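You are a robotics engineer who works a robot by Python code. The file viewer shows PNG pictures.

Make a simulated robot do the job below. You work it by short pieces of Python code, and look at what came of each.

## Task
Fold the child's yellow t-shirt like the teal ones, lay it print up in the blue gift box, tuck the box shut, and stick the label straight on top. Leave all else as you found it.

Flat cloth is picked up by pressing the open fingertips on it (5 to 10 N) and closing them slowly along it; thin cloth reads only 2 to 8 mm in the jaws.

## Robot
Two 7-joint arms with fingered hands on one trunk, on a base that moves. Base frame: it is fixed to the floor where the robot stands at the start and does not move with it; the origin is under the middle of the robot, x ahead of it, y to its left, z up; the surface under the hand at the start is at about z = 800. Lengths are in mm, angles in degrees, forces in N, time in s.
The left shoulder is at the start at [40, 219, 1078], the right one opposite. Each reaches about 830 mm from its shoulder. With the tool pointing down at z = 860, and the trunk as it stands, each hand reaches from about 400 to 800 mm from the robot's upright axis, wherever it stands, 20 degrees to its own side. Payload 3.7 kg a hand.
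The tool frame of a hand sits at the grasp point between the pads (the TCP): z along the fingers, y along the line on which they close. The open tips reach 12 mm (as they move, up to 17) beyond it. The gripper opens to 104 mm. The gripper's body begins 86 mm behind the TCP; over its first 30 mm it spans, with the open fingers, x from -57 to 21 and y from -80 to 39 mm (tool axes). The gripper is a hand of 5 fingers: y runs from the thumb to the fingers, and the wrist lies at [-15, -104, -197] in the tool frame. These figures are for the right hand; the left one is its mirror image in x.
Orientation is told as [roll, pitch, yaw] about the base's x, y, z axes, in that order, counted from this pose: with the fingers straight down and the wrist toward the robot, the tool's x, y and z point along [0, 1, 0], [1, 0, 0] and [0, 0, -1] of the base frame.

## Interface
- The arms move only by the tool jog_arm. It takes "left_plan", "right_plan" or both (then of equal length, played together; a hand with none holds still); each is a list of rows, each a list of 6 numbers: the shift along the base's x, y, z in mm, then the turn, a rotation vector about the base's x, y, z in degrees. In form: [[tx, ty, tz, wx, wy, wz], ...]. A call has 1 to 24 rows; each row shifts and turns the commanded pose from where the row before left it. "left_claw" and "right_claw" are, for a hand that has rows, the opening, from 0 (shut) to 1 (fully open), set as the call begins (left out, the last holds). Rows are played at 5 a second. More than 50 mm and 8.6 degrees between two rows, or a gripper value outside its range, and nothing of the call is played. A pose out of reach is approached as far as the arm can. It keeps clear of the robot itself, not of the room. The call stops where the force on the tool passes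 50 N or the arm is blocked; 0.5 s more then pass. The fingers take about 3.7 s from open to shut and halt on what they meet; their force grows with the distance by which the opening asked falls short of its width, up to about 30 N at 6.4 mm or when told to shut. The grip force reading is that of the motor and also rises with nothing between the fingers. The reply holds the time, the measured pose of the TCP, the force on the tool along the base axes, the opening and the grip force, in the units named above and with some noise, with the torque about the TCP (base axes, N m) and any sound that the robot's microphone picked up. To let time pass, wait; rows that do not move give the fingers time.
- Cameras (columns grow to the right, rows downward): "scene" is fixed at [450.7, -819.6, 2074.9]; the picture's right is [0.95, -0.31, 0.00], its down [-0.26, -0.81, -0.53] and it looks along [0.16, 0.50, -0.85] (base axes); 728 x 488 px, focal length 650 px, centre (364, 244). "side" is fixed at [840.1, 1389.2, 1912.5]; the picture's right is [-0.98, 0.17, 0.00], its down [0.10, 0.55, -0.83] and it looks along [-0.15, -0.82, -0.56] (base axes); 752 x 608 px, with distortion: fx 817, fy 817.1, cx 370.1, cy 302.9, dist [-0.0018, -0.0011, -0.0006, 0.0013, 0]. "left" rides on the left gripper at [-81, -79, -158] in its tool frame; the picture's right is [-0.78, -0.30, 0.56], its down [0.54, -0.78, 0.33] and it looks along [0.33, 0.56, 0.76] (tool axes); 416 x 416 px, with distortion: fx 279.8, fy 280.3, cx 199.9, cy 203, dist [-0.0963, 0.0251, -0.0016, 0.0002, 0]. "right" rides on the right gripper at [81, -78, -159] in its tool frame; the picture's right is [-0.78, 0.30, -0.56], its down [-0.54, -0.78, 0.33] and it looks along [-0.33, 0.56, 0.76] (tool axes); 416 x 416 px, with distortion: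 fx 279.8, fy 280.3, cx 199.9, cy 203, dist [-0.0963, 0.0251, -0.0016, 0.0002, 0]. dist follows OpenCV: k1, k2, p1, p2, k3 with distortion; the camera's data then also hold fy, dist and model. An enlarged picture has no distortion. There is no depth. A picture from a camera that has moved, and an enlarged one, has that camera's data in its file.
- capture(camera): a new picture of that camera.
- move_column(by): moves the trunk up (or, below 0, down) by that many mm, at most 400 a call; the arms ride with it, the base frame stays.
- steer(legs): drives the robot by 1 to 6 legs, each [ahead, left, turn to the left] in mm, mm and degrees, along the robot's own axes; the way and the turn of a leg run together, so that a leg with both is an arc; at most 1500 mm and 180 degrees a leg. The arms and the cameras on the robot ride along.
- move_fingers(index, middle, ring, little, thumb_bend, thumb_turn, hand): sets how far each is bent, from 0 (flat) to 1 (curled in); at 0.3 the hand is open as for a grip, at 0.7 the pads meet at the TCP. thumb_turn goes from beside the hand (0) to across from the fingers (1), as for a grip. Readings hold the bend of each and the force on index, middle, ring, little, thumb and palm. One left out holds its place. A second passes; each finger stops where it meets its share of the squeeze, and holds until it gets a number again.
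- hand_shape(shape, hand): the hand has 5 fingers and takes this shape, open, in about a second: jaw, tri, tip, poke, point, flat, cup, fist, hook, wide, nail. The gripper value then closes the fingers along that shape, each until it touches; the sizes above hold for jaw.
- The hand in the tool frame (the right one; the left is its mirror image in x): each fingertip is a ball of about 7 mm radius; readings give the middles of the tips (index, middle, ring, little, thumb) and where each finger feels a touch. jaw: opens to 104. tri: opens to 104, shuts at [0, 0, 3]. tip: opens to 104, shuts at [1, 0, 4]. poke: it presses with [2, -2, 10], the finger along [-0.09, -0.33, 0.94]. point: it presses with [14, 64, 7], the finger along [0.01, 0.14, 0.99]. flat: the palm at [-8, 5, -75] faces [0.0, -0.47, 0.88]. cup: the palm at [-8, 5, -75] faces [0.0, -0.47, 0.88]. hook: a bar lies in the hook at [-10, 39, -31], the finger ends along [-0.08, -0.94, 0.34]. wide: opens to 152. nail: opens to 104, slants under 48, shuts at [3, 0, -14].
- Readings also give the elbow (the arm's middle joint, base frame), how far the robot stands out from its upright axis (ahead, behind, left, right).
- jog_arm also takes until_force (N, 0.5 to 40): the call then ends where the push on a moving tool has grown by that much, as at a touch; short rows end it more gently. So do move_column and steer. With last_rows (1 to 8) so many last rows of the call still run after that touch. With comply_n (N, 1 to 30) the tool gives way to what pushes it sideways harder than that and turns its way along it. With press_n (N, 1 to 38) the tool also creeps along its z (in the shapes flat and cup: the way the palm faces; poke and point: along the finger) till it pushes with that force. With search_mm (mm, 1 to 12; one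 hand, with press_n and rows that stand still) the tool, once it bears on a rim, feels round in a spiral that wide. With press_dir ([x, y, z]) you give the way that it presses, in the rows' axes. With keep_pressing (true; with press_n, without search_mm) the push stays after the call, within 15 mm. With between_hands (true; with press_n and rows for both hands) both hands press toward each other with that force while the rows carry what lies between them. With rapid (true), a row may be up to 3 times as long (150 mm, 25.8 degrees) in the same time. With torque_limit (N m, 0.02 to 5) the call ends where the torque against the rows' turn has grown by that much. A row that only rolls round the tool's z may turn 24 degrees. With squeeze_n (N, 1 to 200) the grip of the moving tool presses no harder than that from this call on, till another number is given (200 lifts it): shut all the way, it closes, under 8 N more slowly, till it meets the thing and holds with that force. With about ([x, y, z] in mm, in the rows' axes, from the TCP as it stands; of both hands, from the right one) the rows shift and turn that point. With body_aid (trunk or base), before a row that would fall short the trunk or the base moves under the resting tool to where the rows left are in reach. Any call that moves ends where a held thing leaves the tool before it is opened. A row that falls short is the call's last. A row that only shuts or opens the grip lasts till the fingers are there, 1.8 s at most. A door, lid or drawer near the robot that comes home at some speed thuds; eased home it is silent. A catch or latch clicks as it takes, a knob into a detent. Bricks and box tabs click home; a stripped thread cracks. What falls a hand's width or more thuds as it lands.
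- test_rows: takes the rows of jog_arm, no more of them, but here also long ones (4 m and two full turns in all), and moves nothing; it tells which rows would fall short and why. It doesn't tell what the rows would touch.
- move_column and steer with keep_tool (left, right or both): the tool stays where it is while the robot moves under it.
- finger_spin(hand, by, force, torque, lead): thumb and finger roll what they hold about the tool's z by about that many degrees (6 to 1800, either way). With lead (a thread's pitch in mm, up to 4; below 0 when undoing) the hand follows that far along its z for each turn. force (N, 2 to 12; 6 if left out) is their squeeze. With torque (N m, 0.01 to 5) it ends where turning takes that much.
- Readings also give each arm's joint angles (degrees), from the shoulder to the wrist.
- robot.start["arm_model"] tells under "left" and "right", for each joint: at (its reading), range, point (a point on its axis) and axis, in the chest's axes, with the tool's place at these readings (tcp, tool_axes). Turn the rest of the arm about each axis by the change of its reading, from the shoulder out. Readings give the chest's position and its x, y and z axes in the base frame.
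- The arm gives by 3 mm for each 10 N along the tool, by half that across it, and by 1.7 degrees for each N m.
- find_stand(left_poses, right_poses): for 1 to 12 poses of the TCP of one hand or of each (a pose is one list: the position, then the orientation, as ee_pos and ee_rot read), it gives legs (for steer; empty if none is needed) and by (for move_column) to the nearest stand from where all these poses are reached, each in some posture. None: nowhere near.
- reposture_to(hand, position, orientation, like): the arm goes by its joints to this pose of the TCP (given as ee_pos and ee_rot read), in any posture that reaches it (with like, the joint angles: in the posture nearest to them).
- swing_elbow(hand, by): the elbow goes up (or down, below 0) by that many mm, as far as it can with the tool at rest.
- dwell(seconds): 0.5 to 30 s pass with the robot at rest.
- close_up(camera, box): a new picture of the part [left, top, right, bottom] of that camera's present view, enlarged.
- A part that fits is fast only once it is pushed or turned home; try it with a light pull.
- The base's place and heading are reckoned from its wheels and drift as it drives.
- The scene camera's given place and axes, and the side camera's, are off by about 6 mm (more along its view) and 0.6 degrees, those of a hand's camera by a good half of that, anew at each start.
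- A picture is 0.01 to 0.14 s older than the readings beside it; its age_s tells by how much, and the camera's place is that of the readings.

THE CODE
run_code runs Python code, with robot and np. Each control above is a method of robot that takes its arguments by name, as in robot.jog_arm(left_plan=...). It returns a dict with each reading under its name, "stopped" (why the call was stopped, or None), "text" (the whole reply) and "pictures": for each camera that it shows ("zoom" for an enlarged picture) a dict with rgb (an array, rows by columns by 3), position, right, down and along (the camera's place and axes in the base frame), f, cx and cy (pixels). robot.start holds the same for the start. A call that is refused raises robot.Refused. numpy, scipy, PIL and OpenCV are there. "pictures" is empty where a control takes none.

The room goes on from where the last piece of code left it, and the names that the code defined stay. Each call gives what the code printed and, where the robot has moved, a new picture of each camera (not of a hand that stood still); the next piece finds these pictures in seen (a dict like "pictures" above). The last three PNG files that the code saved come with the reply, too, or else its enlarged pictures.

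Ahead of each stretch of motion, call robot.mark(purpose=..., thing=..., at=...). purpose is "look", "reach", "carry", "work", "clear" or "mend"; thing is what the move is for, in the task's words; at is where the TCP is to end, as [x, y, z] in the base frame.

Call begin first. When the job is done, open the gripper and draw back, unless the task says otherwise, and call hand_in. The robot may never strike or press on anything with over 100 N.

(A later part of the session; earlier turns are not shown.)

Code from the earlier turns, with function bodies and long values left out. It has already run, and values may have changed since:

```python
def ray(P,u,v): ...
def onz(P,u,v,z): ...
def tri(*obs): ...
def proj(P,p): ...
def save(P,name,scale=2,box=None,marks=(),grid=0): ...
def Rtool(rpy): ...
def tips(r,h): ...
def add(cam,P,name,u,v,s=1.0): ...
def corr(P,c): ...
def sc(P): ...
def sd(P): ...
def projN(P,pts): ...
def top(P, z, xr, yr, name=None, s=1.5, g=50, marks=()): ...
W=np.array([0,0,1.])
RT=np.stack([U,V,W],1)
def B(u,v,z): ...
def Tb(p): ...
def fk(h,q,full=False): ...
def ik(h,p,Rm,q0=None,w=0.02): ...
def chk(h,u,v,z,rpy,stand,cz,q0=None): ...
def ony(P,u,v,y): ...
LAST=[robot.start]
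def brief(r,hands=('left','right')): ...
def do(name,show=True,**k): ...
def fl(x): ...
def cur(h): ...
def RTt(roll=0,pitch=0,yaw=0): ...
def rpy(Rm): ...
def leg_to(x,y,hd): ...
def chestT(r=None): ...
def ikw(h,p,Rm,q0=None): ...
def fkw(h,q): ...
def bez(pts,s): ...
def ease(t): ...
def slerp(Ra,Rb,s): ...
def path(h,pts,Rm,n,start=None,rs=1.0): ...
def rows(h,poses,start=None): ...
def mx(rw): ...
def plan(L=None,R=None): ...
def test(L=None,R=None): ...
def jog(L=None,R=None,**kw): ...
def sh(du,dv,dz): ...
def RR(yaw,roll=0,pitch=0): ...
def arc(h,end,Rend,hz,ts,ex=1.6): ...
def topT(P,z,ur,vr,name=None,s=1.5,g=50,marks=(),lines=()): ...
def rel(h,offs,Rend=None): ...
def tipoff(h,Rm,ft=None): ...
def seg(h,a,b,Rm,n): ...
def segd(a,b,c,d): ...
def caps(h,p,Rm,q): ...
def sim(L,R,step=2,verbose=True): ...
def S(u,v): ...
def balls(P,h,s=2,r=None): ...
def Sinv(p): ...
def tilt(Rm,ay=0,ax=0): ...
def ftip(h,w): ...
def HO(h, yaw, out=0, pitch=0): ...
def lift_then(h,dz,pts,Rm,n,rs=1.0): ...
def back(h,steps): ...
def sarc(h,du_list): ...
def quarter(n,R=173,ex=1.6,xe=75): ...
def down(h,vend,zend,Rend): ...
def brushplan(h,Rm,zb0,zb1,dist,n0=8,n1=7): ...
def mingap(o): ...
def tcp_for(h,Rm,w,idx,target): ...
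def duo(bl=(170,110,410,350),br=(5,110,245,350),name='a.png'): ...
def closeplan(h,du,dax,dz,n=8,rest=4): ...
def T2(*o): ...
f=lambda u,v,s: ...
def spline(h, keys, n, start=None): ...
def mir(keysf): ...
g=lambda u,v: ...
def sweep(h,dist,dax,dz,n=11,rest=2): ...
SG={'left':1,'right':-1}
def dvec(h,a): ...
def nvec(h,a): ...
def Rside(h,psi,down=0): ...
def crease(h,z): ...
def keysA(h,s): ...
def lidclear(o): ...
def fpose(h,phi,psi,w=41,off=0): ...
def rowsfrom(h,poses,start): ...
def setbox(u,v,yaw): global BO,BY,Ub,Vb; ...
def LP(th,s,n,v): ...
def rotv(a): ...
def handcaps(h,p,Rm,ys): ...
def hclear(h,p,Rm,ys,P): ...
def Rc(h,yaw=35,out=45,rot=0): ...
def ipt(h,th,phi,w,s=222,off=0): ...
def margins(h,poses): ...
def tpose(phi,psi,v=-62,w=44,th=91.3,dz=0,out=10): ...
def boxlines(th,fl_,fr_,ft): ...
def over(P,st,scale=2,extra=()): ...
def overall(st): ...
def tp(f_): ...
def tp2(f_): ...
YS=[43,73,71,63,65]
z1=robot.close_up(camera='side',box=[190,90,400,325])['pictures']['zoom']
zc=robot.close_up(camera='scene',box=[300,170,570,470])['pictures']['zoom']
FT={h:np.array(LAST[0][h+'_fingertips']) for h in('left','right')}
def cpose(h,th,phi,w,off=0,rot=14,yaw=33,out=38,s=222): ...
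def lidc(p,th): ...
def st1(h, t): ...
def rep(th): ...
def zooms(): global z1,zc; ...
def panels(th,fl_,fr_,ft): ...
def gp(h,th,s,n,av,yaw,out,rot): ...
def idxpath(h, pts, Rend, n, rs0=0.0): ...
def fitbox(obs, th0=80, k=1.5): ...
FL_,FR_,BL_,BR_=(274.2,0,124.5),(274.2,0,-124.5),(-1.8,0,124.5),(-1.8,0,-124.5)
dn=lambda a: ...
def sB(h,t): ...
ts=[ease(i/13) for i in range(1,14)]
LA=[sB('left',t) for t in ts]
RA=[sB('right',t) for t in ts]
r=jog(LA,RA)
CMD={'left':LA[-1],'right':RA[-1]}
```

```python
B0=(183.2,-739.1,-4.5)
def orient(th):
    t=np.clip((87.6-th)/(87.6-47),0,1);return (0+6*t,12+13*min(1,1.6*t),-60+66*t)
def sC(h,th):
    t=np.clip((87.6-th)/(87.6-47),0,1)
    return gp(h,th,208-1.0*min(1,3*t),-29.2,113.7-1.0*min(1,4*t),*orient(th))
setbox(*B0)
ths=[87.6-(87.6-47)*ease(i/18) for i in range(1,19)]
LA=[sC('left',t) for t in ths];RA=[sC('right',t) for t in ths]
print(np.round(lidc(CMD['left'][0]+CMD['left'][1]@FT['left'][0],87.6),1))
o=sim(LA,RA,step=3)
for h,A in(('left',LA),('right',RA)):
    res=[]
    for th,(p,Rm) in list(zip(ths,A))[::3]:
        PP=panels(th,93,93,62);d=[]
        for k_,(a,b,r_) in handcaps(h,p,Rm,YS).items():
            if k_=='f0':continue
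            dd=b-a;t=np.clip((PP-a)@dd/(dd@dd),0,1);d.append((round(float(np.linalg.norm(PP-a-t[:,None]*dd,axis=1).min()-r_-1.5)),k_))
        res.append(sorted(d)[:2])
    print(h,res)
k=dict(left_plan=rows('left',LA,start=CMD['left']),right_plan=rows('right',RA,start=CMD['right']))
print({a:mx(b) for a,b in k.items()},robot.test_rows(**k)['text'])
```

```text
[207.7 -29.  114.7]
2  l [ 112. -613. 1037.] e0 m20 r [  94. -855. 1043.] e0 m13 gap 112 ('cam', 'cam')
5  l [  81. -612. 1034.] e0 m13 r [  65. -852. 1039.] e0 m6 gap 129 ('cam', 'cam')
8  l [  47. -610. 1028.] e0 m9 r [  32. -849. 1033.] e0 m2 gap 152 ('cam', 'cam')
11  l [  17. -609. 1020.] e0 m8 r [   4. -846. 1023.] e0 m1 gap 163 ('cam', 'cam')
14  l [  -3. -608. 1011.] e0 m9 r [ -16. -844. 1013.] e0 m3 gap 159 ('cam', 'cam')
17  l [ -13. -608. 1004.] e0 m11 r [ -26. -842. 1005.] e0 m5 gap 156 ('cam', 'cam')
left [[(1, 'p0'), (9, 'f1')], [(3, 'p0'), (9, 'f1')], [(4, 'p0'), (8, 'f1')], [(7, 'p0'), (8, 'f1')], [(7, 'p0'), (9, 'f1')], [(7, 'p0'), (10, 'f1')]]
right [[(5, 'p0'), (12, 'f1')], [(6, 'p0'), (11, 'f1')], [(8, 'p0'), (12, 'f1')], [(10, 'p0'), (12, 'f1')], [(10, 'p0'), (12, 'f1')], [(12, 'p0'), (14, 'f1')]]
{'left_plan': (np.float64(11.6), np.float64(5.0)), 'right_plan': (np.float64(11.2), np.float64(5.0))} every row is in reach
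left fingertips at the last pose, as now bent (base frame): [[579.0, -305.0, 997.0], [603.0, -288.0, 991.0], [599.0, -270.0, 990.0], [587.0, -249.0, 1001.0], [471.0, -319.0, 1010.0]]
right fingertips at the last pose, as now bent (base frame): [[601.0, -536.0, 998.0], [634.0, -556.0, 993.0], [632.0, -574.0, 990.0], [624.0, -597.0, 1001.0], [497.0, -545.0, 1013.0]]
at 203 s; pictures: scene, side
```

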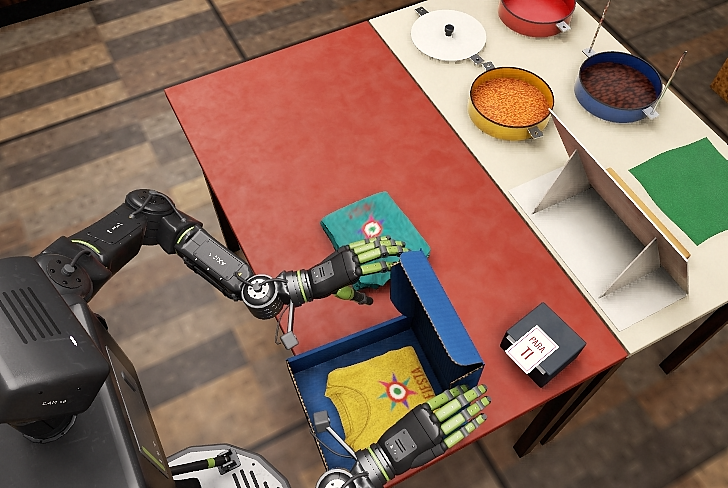

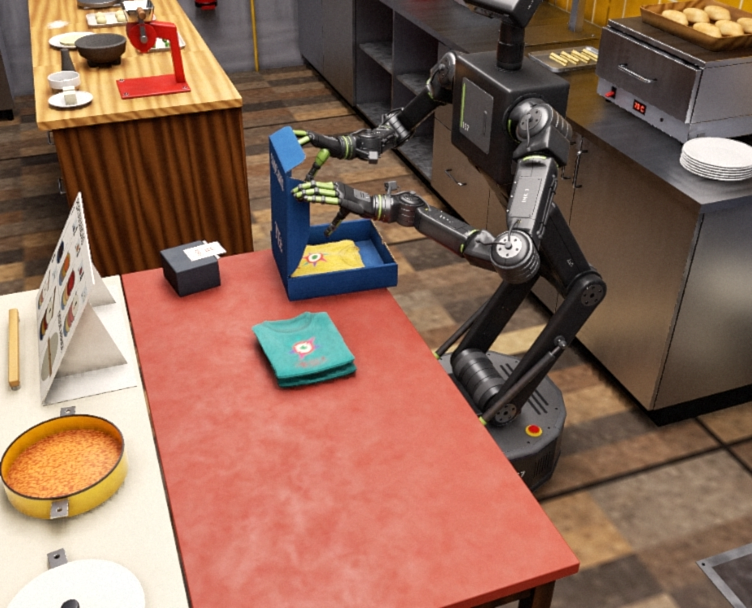

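```python
def boxat(th,yawf):
    # square the box about its middle
    c=np.array([B0[0]-137*np.cos(np.radians(B0[2])),B0[1]-137*np.sin(np.radians(B0[2]))]);y=B0[2]*(1-yawf)
    setbox(c[0]+137*np.cos(np.radians(y)),c[1]+137*np.sin(np.radians(y)),y)
def mk(rotE,outE,yawE,n=20,pw=1.35):
    o={'left':[],'right':[]};T=[]
    for i in range(1,n+1):
        e=ease(i/n);th=87.6-(87.6-47)*e**pw;boxat(th,np.clip((e-0.2)/0.6,0,1));T.append(th)
        for h in o: o[h].append(gp(h,th,208-1.0*min(1,3*e),-29.2,113.7-1.0*min(1,4*e),yawE*e,12+(outE-12)*min(1,2*e),-60+(rotE+60)*min(1,e)))
    return o,T
for a in ((14,25,6),(25,22,4),(25,18,0),(32,20,0)):
    o,T=mk(*a);print(a,[m for e,m in margins('right',o['right'])[0]],margins('right',o['right'])[1],min(m for e,m in margins('left',o['left'])[0]))
```

```text
(14, 25, 6) [18, 17, 15, 13, 11, 10, 9, 8, 7, 7, 7, 7, 8, 9, 10, 11, 12, 12, 13, 14] [ 64.  60. -61. 130.  66. -77.  83.] 9
(25, 22, 4) [18, 16, 14, 13, 11, 9, 8, 8, 8, 9, 10, 11, 13, 15, 17, 19, 20, 22, 23, 24] [ 80.  57. -75. 120.  82. -78.  78.] 12
(25, 18, 0) [18, 16, 14, 12, 11, 9, 8, 8, 8, 9, 10, 12, 14, 16, 18, 20, 22, 24, 25, 26] [ 83.  56. -78. 118.  85. -78.  72.] 12
(32, 20, 0) [18, 16, 14, 12, 10, 9, 9, 9, 9, 11, 12, 15, 17, 20, 23, 25, 28, 30, 31, 33] [ 86.  54. -81. 111.  93. -79.  69.] 14
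at 203 s; pictures: none, as the robot has not moved
```

```python
o,T=mk(20,24,5)
k=dict(left_plan=rows('left',o['left'],start=CMD['left']),right_plan=rows('right',o['right'],start=CMD['right']))
print({a:mx(b) for a,b in k.items()},mingap(sim(o['left'],o['right'],step=2,verbose=False)),np.round(Tb(BO),1),BY)
robot.mark(purpose="work",thing="lid of the blue gift box",at=fl(o['right'][-1][0]))
r=do('jog_arm',**k);CMD={h:o[h][-1] for h in o};rep(47);print(r.get('left_touch'),r.get('right_touch'))
```

```text
{'left_plan': (np.float64(11.6), np.float64(5.5)), 'right_plan': (np.float64(9.3), np.float64(5.5))} 108.03498236082794 [ 183.6 -728.4  867. ] -0.0
t 207.2 stopped None
  left T [ -20.  -612.5 1014.9] rpy [-21.9  19.9   5.6] F [-0.7  1.4 -1. ] w 94.5 g 0.0 ff [0.0, 0.1, 0.0, 0.0, 0.1, 0.0] q [ 69.  47. -64. 126.  69. -86.  89.]
  right T [ -14.  -848.1 1014.9] rpy [22.4 20.  -5.3] F [-0.2 -0.5 -0.2] w 90.3 g 0.1 ff [0.0, 0.0, 0.0, 0.1, 0.0, 0.0] q [ 50.  49. -40. 126.  68. -94.  76.]
  > left joints allow a turn about the tool's z of: [230.0, -140.0]
  > right joints allow a turn about the tool's z of: [140.0, -220.0]
left idx [207.2 -27.  104.9] thumb [304.7 -78.8 114.8] [-14.0, 43.8, 5.5] [5.1, -65.2, -0.9] defl [-0.3 -0.2  0.4]
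right idx [ 207.6  -29.  -112.1] thumb [ 302.6  -73.3 -115.6] [8.7, 37.4, 7.1] [-1.2, -66.7, -1.2] defl [-0.4  0.3  0.4]
None None
at 207 s; pictures: scene, right, left, side
```

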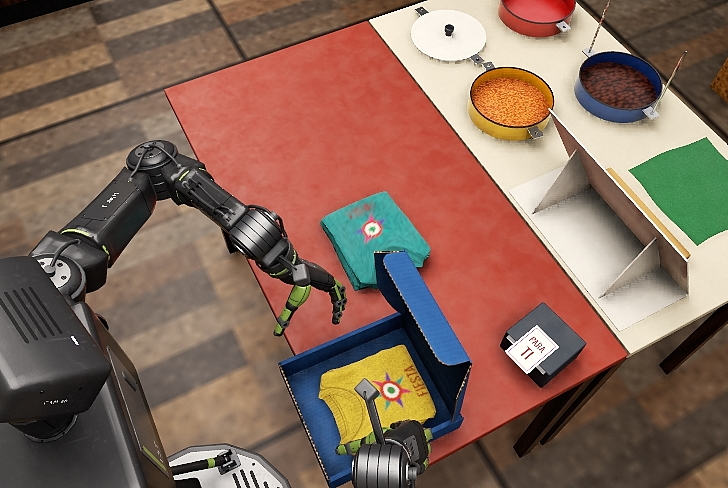

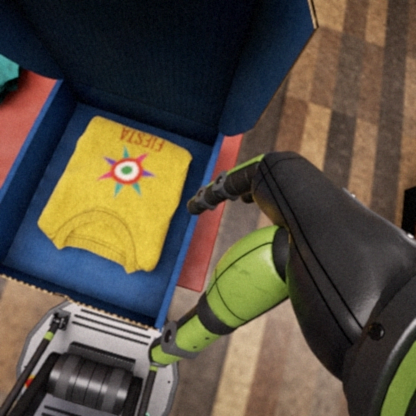

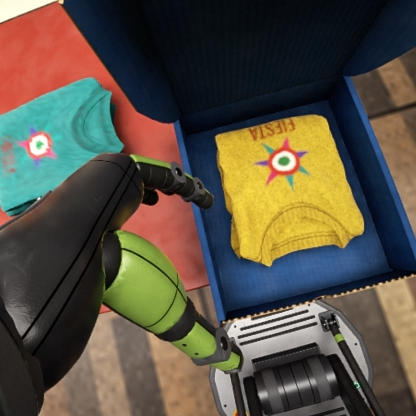

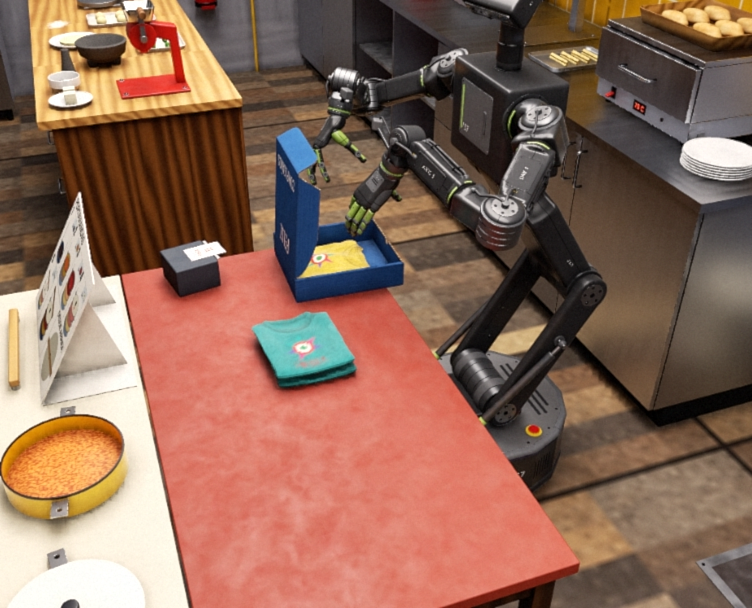

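```python
def zooms():
    global z1,zc
    z1=robot.close_up(camera='side',box=[215,150,425,320])['pictures']['zoom']
    zc=robot.close_up(camera='scene',box=[270,270,560,488])['pictures']['zoom']
zooms();overall((47,92,92,62))
```

```text
at 207 s; pictures: c.png, a.png, b.png
```

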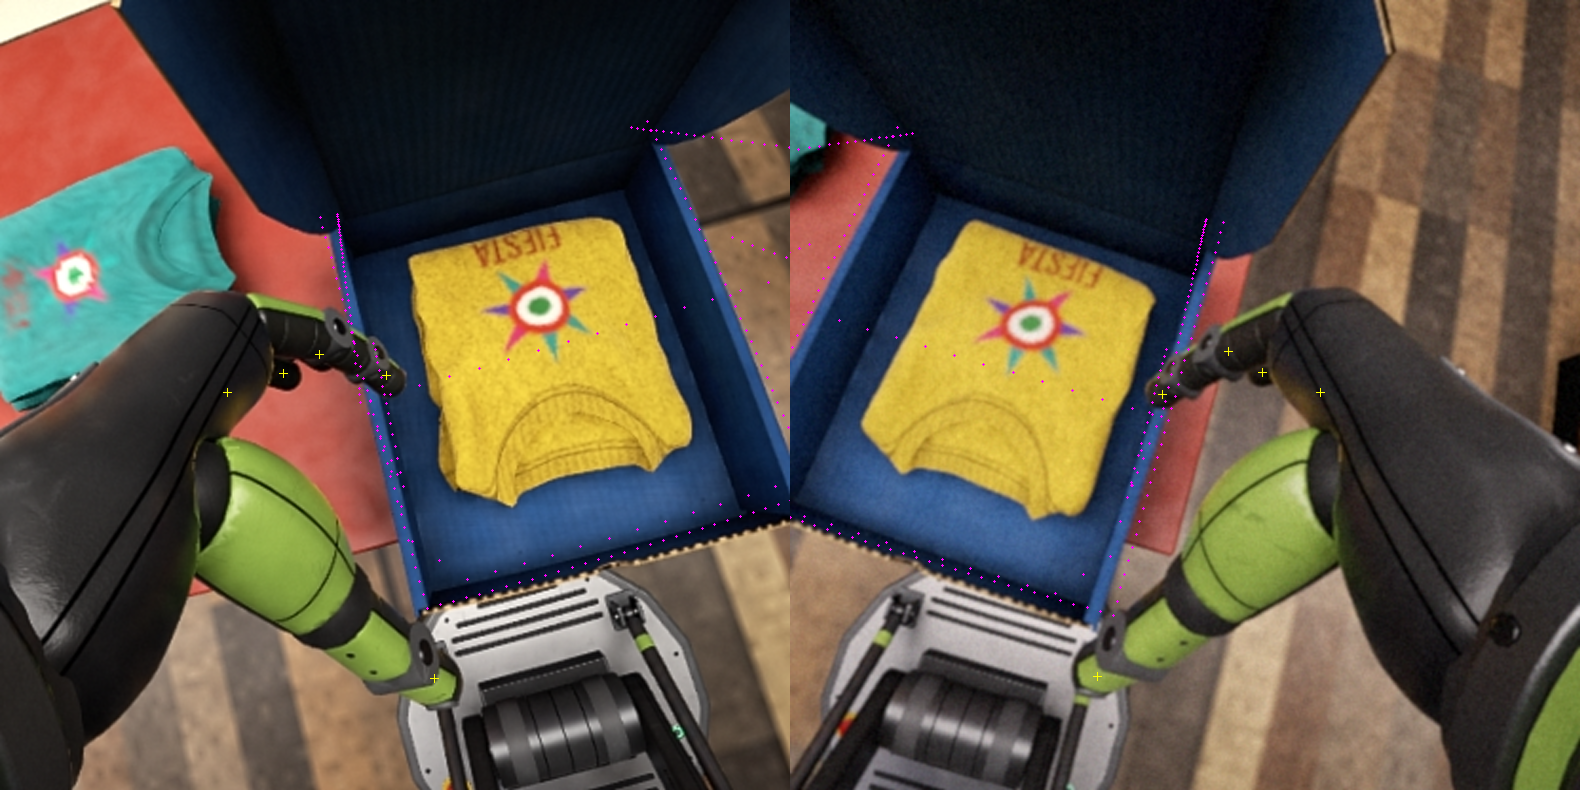

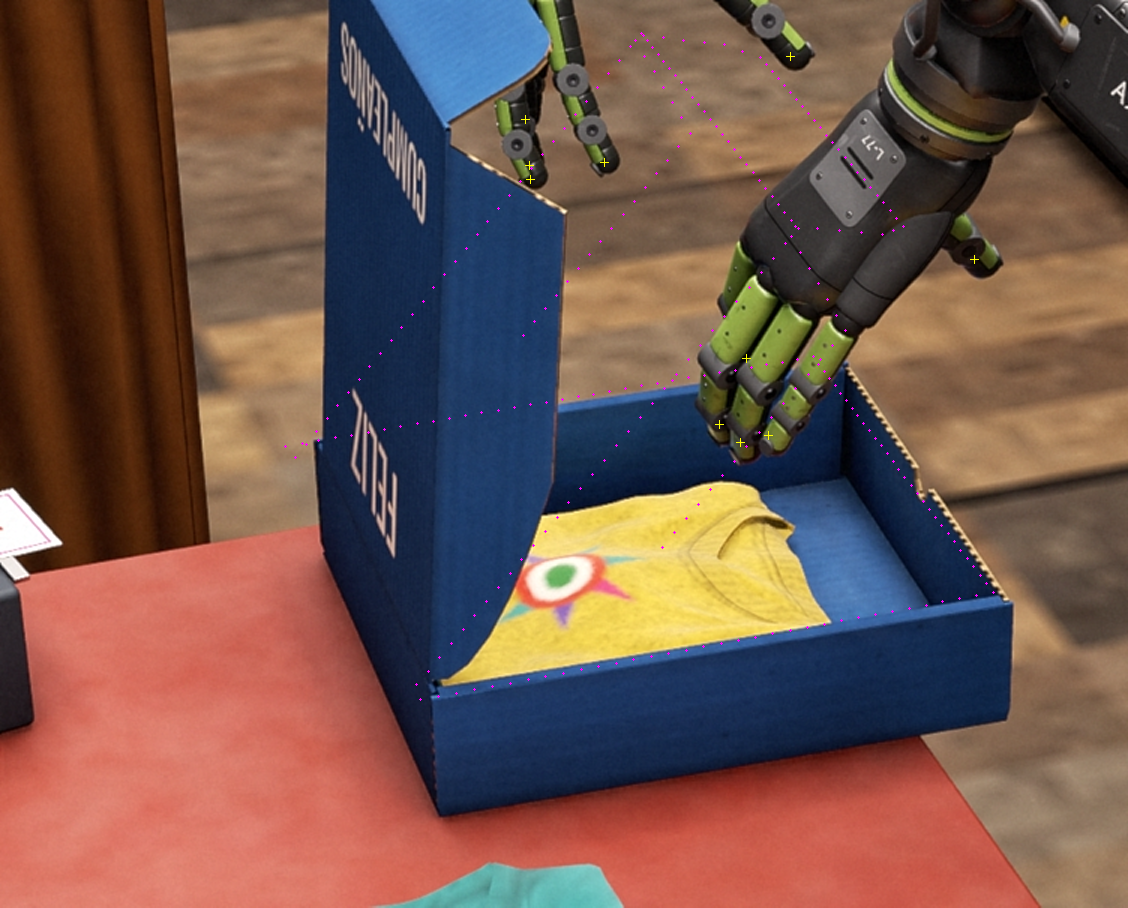

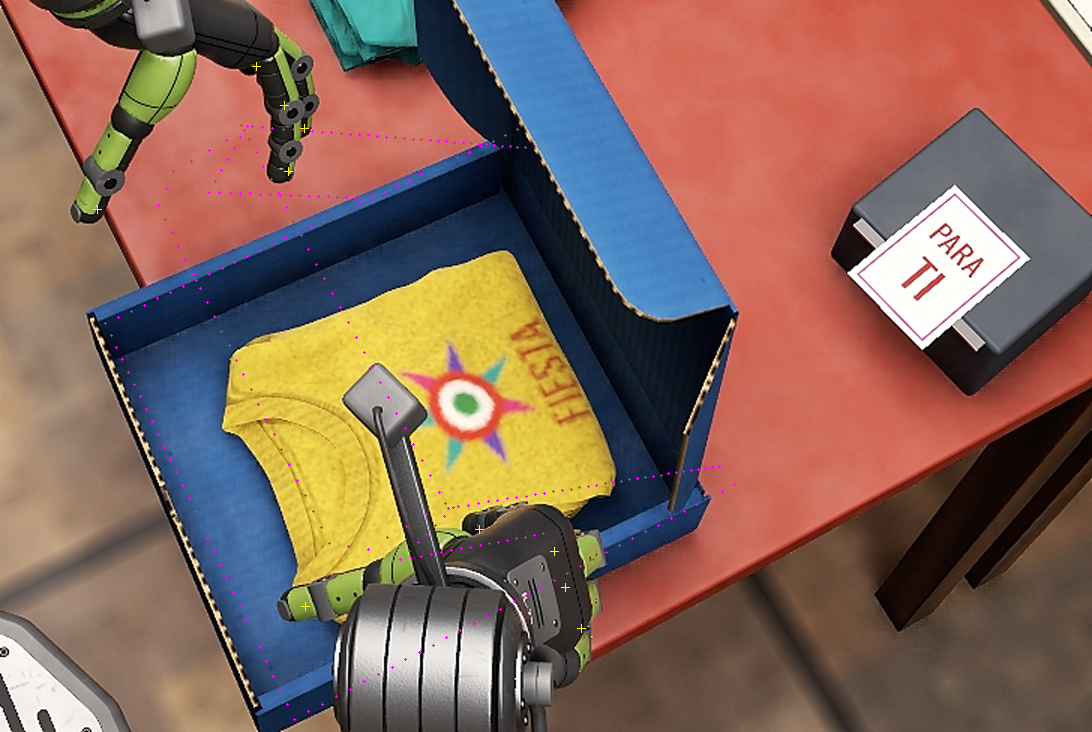

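```python
A,C=sd(z1),sc(zc)
x=fitbox([(A,1012,602,'b',FL_),(A,848,363,'b',FR_),(A,440,816,'b',dn(BL_)),(A,1007,720,'b',dn(FL_)),(A,315,441,'b',BR_),(C,87,313,'b',FL_),(C,711,497,'b',BR_),(A,446,127,'l',(268.5,0,111.7)),(C,737,312,'l',(268.5,0,-111.7))])
th=x[3]
for h,P,px in(('left',A,(566,210)),('right',C,(683,437))):
    e=[(np.linalg.norm(proj(P,LP(th,244,-54*np.sin(np.radians(a)),SG[h]*(111.7+54*np.cos(np.radians(a)))))-((np.array(px)+.5)/1.5-.5)),a) for a in range(35,90)];print(h,min(e))
robot.mark(purpose="mend",thing="lid of the blue gift box",at=fl(cur('right')[0]))
r=do('hand_shape',shape='flat',hand='left',show=False);r=do('hand_shape',shape='flat',hand='right')
print(r['left_fingertips'],r['right_fingertips'],r['left_bend'],r['right_bend'])
```

```text
[ 173.1 -728.3   -2.3   85.5] [-0.  -0.6 -0.  -1.2 -0.6 -0.3  1.2 -1.8  0.5 -0.3  1.3 -1.  -0.1 -0.5 -0.4  2.6 -0.4  0.4  0. ]
left (np.float64(1.2735994626289255), 55)
right (np.float64(3.3810990792398177), 53)
t 209.0 stopped None
  left T [ -19.8 -612.7 1014.9] rpy [-21.9  19.8   5.6] F [-0.7  1.4 -1. ] w 96.0 g 0.0 ff [0.1, 0.1, 0.1, 0.0, 0.1, 0.0] q [ 69.  47. -64. 126.  69. -86.  89.]
  right T [ -14.2 -848.2 1015.4] rpy [22.4 20.  -5.3] F [-0.1 -0.2 -0.1] w 96.0 g 0.1 ff [0.1, 0.1, 0.0, 0.0, 0.1, 0.0] q [ 50.  50. -40. 126.  68. -94.  76.]
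[[-12.0, 95.8, -24.5], [11.7, 106.1, -20.5], [31.9, 97.8, -24.2], [54.7, 75.9, -35.9], [-41.7, 56.4, -47.3]] [[11.7, 93.7, -22.0], [-9.7, 104.8, -17.1], [-32.1, 94.2, -22.6], [-53.0, 72.3, -31.9], [48.1, 51.5, -44.5]] [0.0, 0.0, 0.0, 0.0, 0.7, 0.0] [0.02, 0.01, 0.02, 0.06, 0.33, 0.15]
at 209 s; pictures: scene, right, side
```

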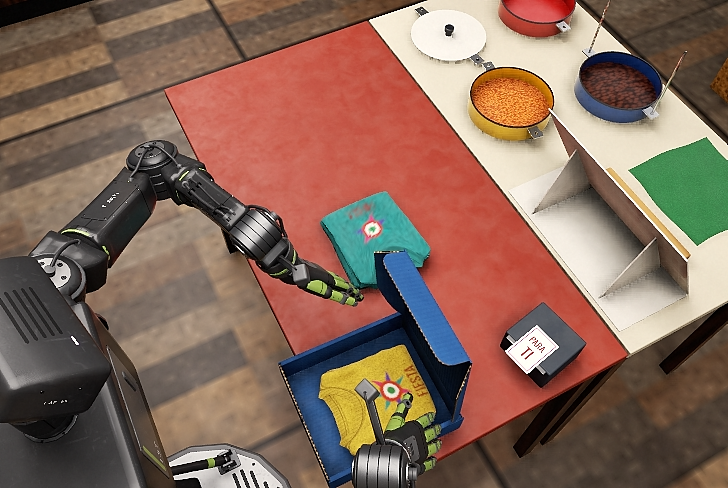

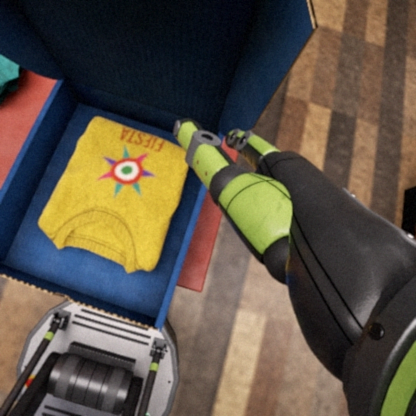

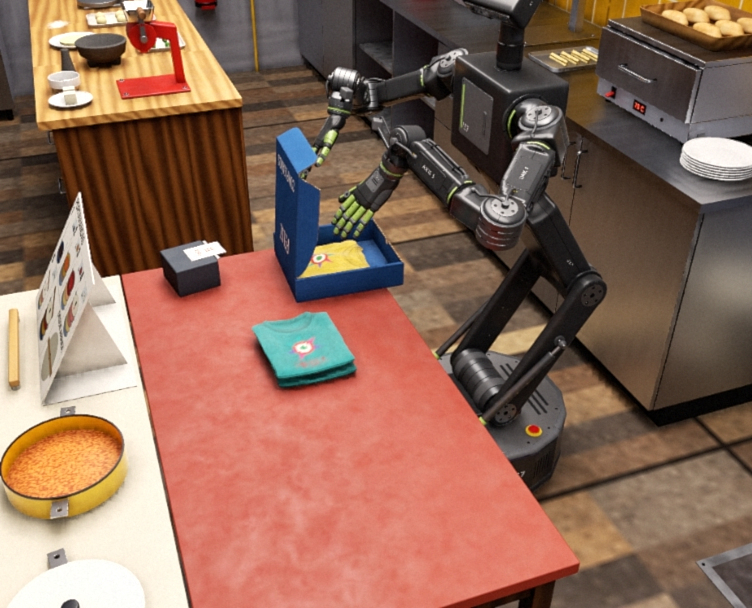

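```python
FLT=np.array([[12,95.8,-24.5],[-11.7,106.1,-20.5],[-31.9,97.8,-24.2],[-54.7,75.9,-35.9],[41.7,56.4,-47.3]])
MI={'right':np.array([1,1,1.]),'left':np.array([-1,1,1.])}
Fd=np.array([0,0.883,0.469]);Pd=np.array([0,-0.469,0.883])
def Rflat(h,th,rho,tl=2,roll=4):
    t=np.radians(th);sv=-np.cos(t)*Ub+np.sin(t)*W;nv=np.sin(t)*Ub+np.cos(t)*W;a=np.radians(rho)
    f=-sv*np.cos(a)+nv*np.sin(a);p=-SG[h]*Vb;rad=sv*np.sin(a)+nv*np.cos(a)
    b=np.radians(tl);f,p=f*np.cos(b)+p*np.sin(b),p*np.cos(b)-f*np.sin(b)
    c=np.radians(roll);p=p*np.cos(c)+rad*np.sin(c)      # little-finger side a bit further in
    Fw=np.stack([np.cross(f,p),f,p],1);Ft=np.stack([np.cross(Fd,Pd),Fd,Pd],1);Ft/=np.linalg.norm(Ft,axis=0)
    return Fw@Ft.T
def flp(h,th,av,rho=36,s=172,n=-3,**k):
    Rm=Rflat(h,th,rho,**k);return (LP(th,s,n,SG[h]*av)-Rm@(FLT[1]*MI[h]),Rm)
def flatcaps(h,p,Rm):
    T=lambda x,f,pp:p+Rm@(np.array([x,5,-75.])*MI[h]+f*Fd+pp*Pd)
    C={f'f{i}':(p+Rm@(FLT[i]*MI[h]),T(x,22,-6),8) for i,x in enumerate((10,-9,-27,-44))}
    C['t']=(p+Rm@(FLT[4]*MI[h]),T(22,-15,-6),12);C['pa']=(T(0,15,-14),T(-5,-50,-18),16);C['pb']=(T(-35,15,-14),T(-28,-50,-18),16);return C
def fclear(h,p,Rm,P):
    o=[]
    for k,(a,b,r_) in flatcaps(h,p,Rm).items():
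        d=b-a;t=np.clip((P-a)@d/(d@d),0,1);o.append((round(float(np.linalg.norm(P-a-t[:,None]*d,axis=1).min()-r_-1.5),1),k))
    return min(o)
B0=tuple(x[:3]);TH0=85.5;setbox(*B0)
for h in('left','right'):
    p,Rm=flp(h,TH0,120);print(h,np.round([lidc(p+Rm@(t*MI[h]),TH0) for t in FLT],1))
PA={};PP=panels(TH0,55,54,62)
for h in('left','right'):
    FT[h][0]=FLT[1]*MI[h];p,Rm=flp(h,TH0,168);t0=cur(h)[0]+cur(h)[1]@FT[h][0];print(np.round(lidc(t0,TH0)))
    PA[h]=idxpath(h,[LP(TH0,130,-75,SG[h]*178),LP(TH0,165,-40,SG[h]*176),p+Rm@FT[h][0]],Rm,16)
    # let the turn lead the advance
    p0,Ra=cur(h);pts=[t0,LP(TH0,125,-85,SG[h]*182),LP(TH0,165,-45,SG[h]*180),p+Rm@FT[h][0]]
    PA[h]=[]
    for i in range(1,17):
        Ri=slerp(Ra,Rm,ease(min(1,i/14)));PA[h].append((bez(pts,ease(i/16))-Ri@FT[h][0],Ri))
    print([fclear(h,p,Rm,PP) for p,Rm in PA[h][::2]])
o=sim(PA['left'],PA['right'],step=3)
t=test(PA['left'],PA['right'])
```

```text
left [[194.8   9.8 120.7]
 [172.   -3.  120. ]
 [167.6 -24.6 118.3]
 [174.3 -57.7 117.6]
 [248.8   7.  126. ]]
right [[ 194.8    9.8 -120.7]
 [ 172.    -3.  -120. ]
 [ 167.6  -24.6 -118.3]
 [ 174.3  -57.7 -117.6]
 [ 248.8    7.  -126. ]]
[133. -86. 141.]
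[(32.0, 'f1'), (28.9, 'f0'), (19.5, 'f0'), (9.6, 't'), (5.7, 't'), (18.1, 't'), (19.2, 'f2'), (18.1, 'f2')]
[ 132.  -69. -151.]
[(18.9, 'f1'), (18.7, 'f0'), (15.4, 'f0'), (9.0, 't'), (6.1, 't'), (17.6, 't'), (18.4, 'f2'), (17.2, 'f2')]
2  l [ -12. -610. 1021.] e0 m18 r [ -12. -846. 1021.] e0 m17 gap 191 ('thumb', 'thumb')
5  l [  11. -610. 1041.] e0 m19 r [   4. -841. 1040.] e0 m17 gap 180 ('thumb', 'thumb')
8  l [  49. -613. 1072.] e0 m22 r [  39. -836. 1072.] e0 m18 gap 167 ('thumb', 'thumb')
11  l [  89. -617. 1101.] e0 m26 r [  80. -833. 1101.] e0 m21 gap 159 ('thumb', 'thumb')
14  l [ 114. -621. 1114.] e0 m30 r [ 105. -831. 1114.] e0 m25 gap 152 ('thumb', 'thumb')
15  l [ 117. -622. 1115.] e0 m31 r [ 109. -830. 1115.] e0 m26 gap 150 ('thumb', 'thumb')
{'left_plan': (np.float64(17.5), np.float64(6.5)), 'right_plan': (np.float64(17.5), np.float64(6.8))}
every row is in reach
left fingertips at the last pose, as now bent (base frame): [[713.0, -231.0, 1062.0], [703.0, -234.0, 1039.0], [681.0, -238.0, 1032.0], [648.0, -243.0, 1036.0], [705.0, -227.0, 1115.0]]
right fingertips at the last pose, as now bent (base frame): [[755.0, -564.0, 1062.0], [746.0, -564.0, 1039.0], [722.0, -566.0, 1033.0], [690.0, -567.0, 1039.0], [753.0, -568.0, 1123.0]]
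at 209 s; pictures: scene, side
```

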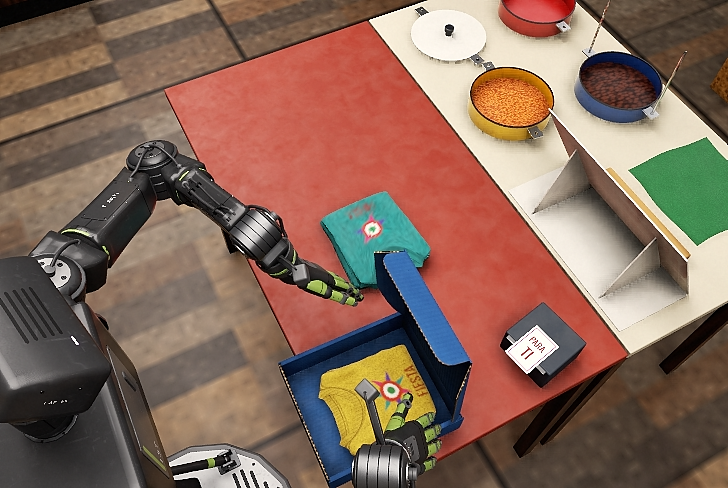

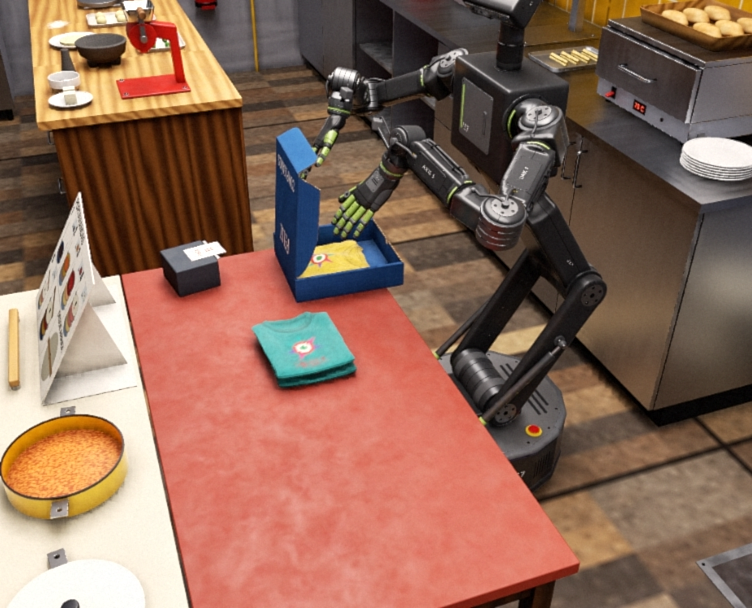

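```python
for h in('left','right'):
    p,Rm=flp(h,TH0,168);p0,Ra=cur(h);t0=p0+Ra@FT[h][0]
    pts=[t0,LP(TH0,125,-92,SG[h]*195),LP(TH0,165,-50,SG[h]*192),p+Rm@FT[h][0]];PA[h]=[]
    for i in range(1,18):
        Ri=slerp(Ra,Rm,ease(min(1,i/13.5)));PA[h].append((bez(pts,ease(i/17))-Ri@FT[h][0],Ri))
    print(min(fclear(h,p,Rm,PP) for p,Rm in PA[h]))
print({a:mx(b) for a,b in plan(PA['left'],PA['right']).items()})
robot.mark(purpose="mend",thing="lid of the blue gift box",at=fl(PA['right'][-1][0]))
r=jog(PA['left'],PA['right']);CMD={h:PA[h][-1] for h in PA}
print(r['left_fingertips'],r['right_fingertips'])
```

```text
(16.6, 't')
(16.7, 'f3')
{'left_plan': (np.float64(17.1), np.float64(6.8)), 'right_plan': (np.float64(17.1), np.float64(7.1))}
t 212.9 stopped None
  left T [ 117.  -621.2 1115. ] rpy [-65.3  44.8  36. ] F [-1.6  2.1  0.8] w 96.0 g 0.1 ff [0.0, 0.0, 0.0, 0.0, 0.1, 0.0] q [ 62.  45. -49. 114.  64. -70. 140.]
  right T [ 109.  -829.4 1113.8] rpy [ 65.   44.7 -40.6] F [-0.3 -0.4  0.1] w 0.0 g 0.0 ff [0.1, 0.0, 0.1, 0.0, 0.0, 0.0] q [ 46.  41. -26. 119.  58. -83. 134.]
  > left joints allow a turn about the tool's z of: [360.0, -70.0]
  > right joints allow a turn about the tool's z of: [60.0, -360.0]
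[[-12.0, 95.8, -24.5], [11.7, 106.1, -20.5], [31.9, 97.8, -24.2], [54.4, 75.5, -36.0], [-40.8, 57.2, -46.9]] [[10.3, 94.1, -20.8], [-10.7, 105.7, -18.9], [-32.8, 98.1, -23.5], [-55.8, 76.4, -36.5], [39.5, 56.2, -46.6]]
at 213 s; pictures: scene, right, left, side
```

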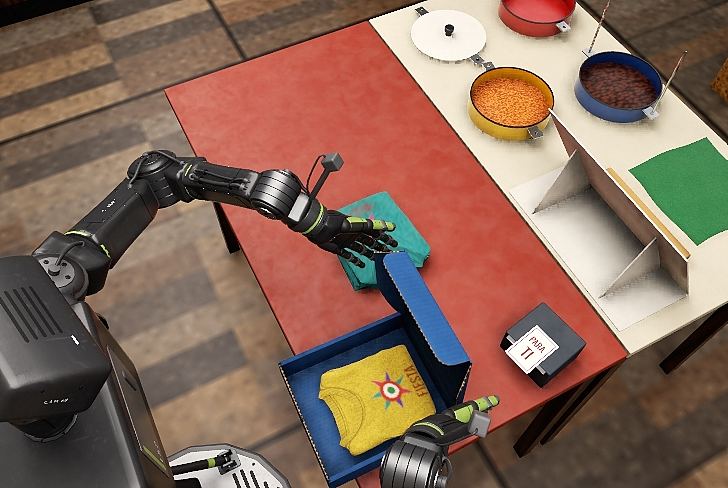

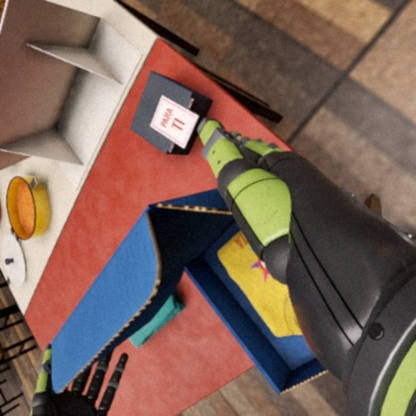

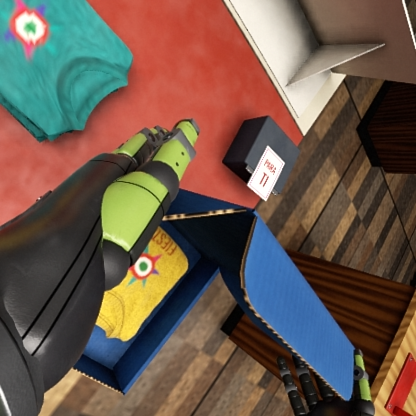

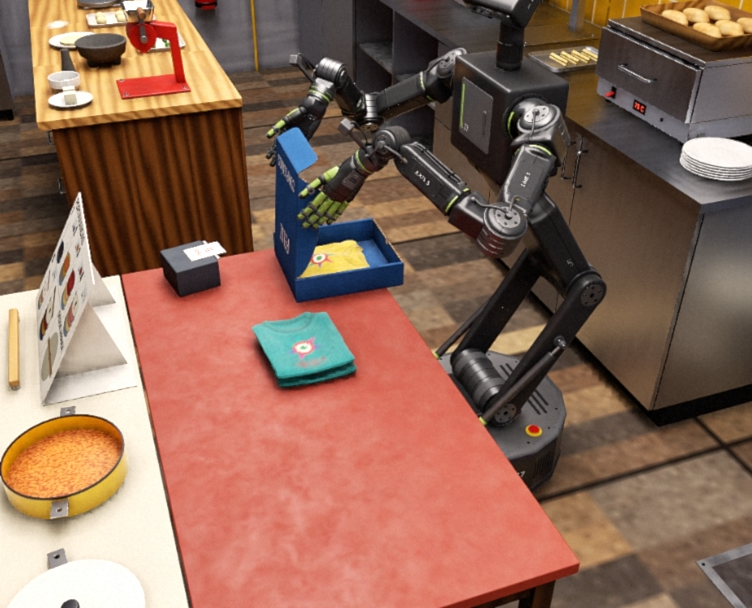

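```python
z1=robot.close_up(camera='side',box=[215,90,425,320])['pictures']['zoom']
zc=robot.close_up(camera='scene',box=[270,190,560,488])['pictures']['zoom']
overall((TH0,55,54,62))
```

```text
at 213 s; pictures: c.png, a.png, b.png
```

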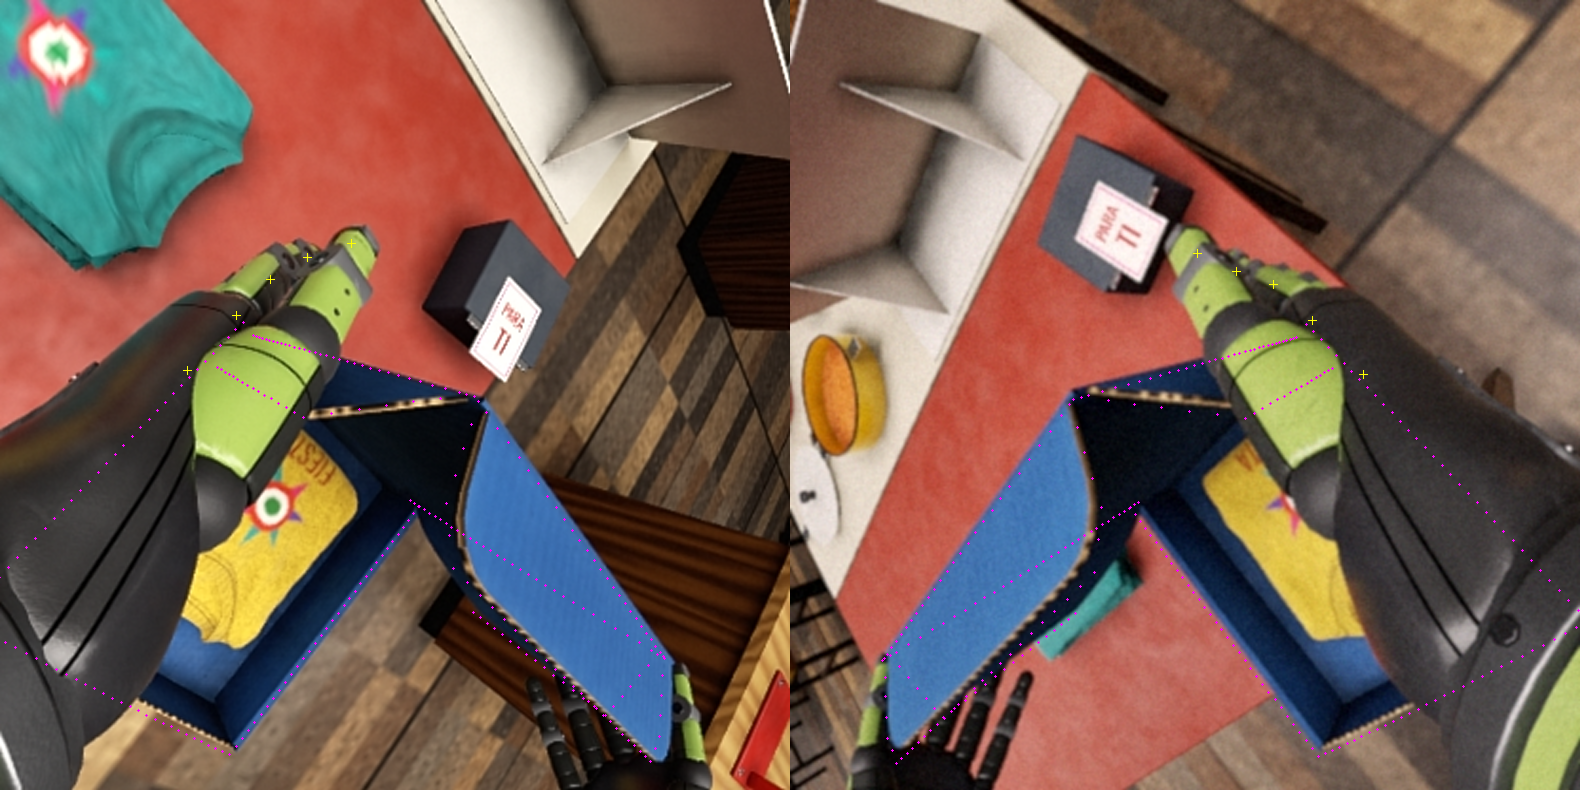

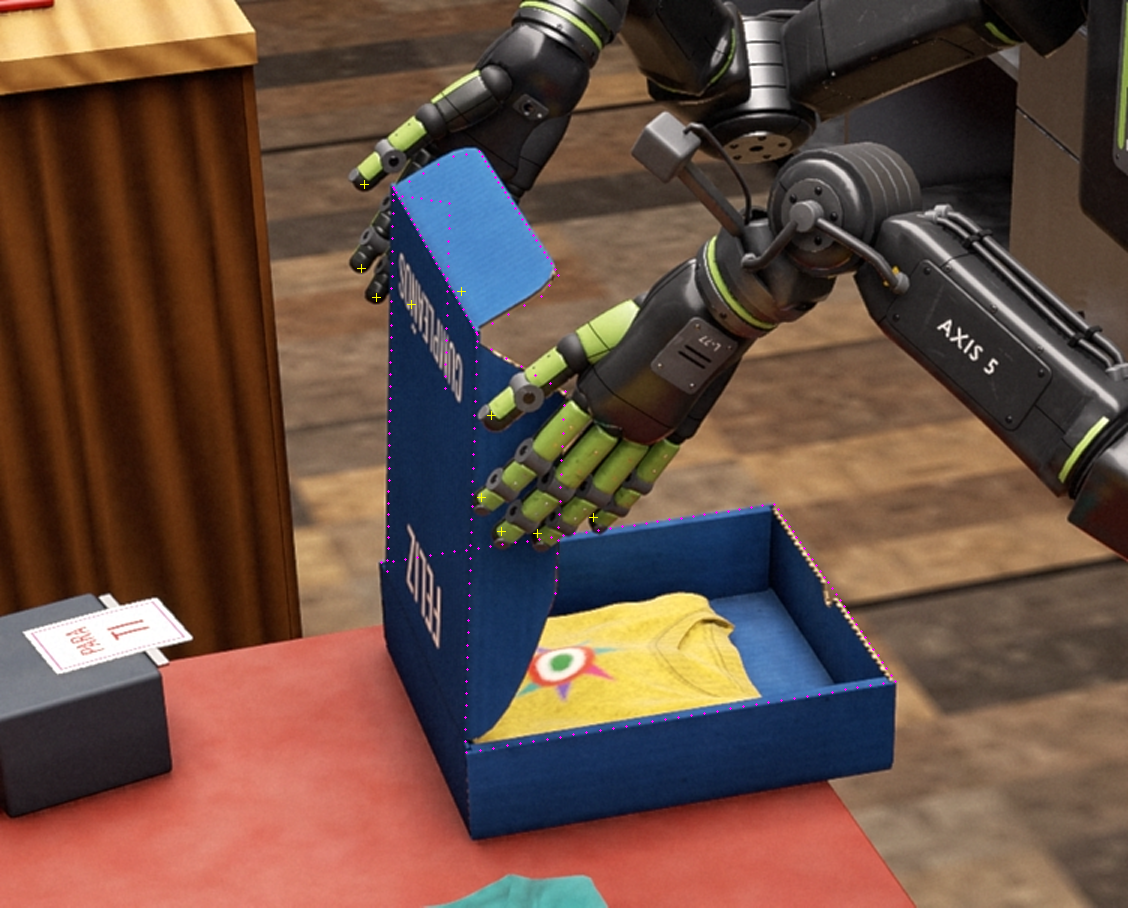

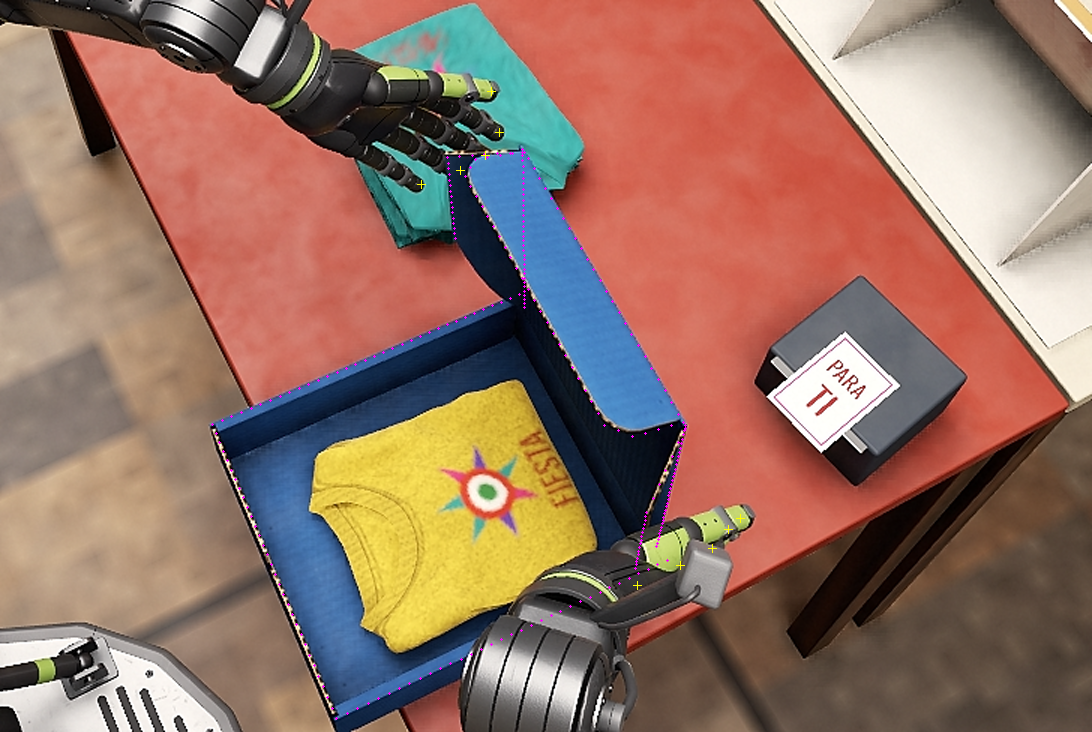

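```python
def sD(h,e):
    av=168+(115-168)*e;n=np.interp(av,[115,128,148,168],[-7,-5.5,-1,-3]);return flp(h,TH0,av,n=n)
es=[ease(i/12) for i in range(1,13)]
LA=[sD('left',e) for e in es];RA=[sD('right',e) for e in es]
robot.mark(purpose="work",thing="side flaps of the blue gift box",at=fl(RA[-1][0]))
r=jog(LA,RA);CMD={'left':LA[-1],'right':RA[-1]}
def repf(th):
    r=LAST[0]
    for h in('left','right'):
        p,Rm=cur(h);print(h,np.round([lidc(t,th) for t in tips(r,h)],1).tolist(),'defl',np.round((p-CMD[h][0])@RT,1))
        print('   touch',[None if t is None else np.round(lidc(p+Rm@np.array(t),th)).tolist() for t in (r.get(h+'_touch') or [])])
repf(TH0)
```

```text
t 215.8 stopped None
  left T [ 111.9 -673.1 1113. ] rpy [-65.2  44.3  36.3] F [-1.6  7.1  1.1] w 96.0 g 0.1 ff [0.0, 1.5, 3.4, 0.1, 0.0, 0.0] q [ 65.  38. -53. 115.  57. -73. 147.]
  right T [ 107.1 -780.6 1114.3] rpy [ 65.3  44.5 -41.3] F [-0.2 -6.   0. ] w 0.0 g 0.0 ff [1.6, 0.9, 3.2, 0.0, 0.0, 0.0] q [ 49.  34. -32. 120.  50. -87. 141.]
  > left joints allow a turn about the tool's z of: [360.0, -60.0]
  > right joints allow a turn about the tool's z of: [60.0, -360.0]
left [[194.3, 6.4, 118.2], [171.3, -5.5, 119.1], [166.1, -29.0, 118.0], [174.1, -60.9, 114.9], [247.2, 3.2, 122.9]] defl [ 0.9  1.6 -1.3]
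   touch [None, [171.0, -5.0, 114.0], [166.0, -28.0, 113.0], None, None]
right [[195.0, 5.1, -118.3], [173.1, -5.7, -120.8], [166.8, -29.3, -121.2], [173.9, -62.9, -117.4], [248.1, 0.7, -124.6]] defl [ 0.1 -3.8  0. ]
   touch [[209.0, -5.0, -113.0], [173.0, -6.0, -115.0], [166.0, -31.0, -117.0], None, None]
at 216 s; pictures: scene, right, left, side
```

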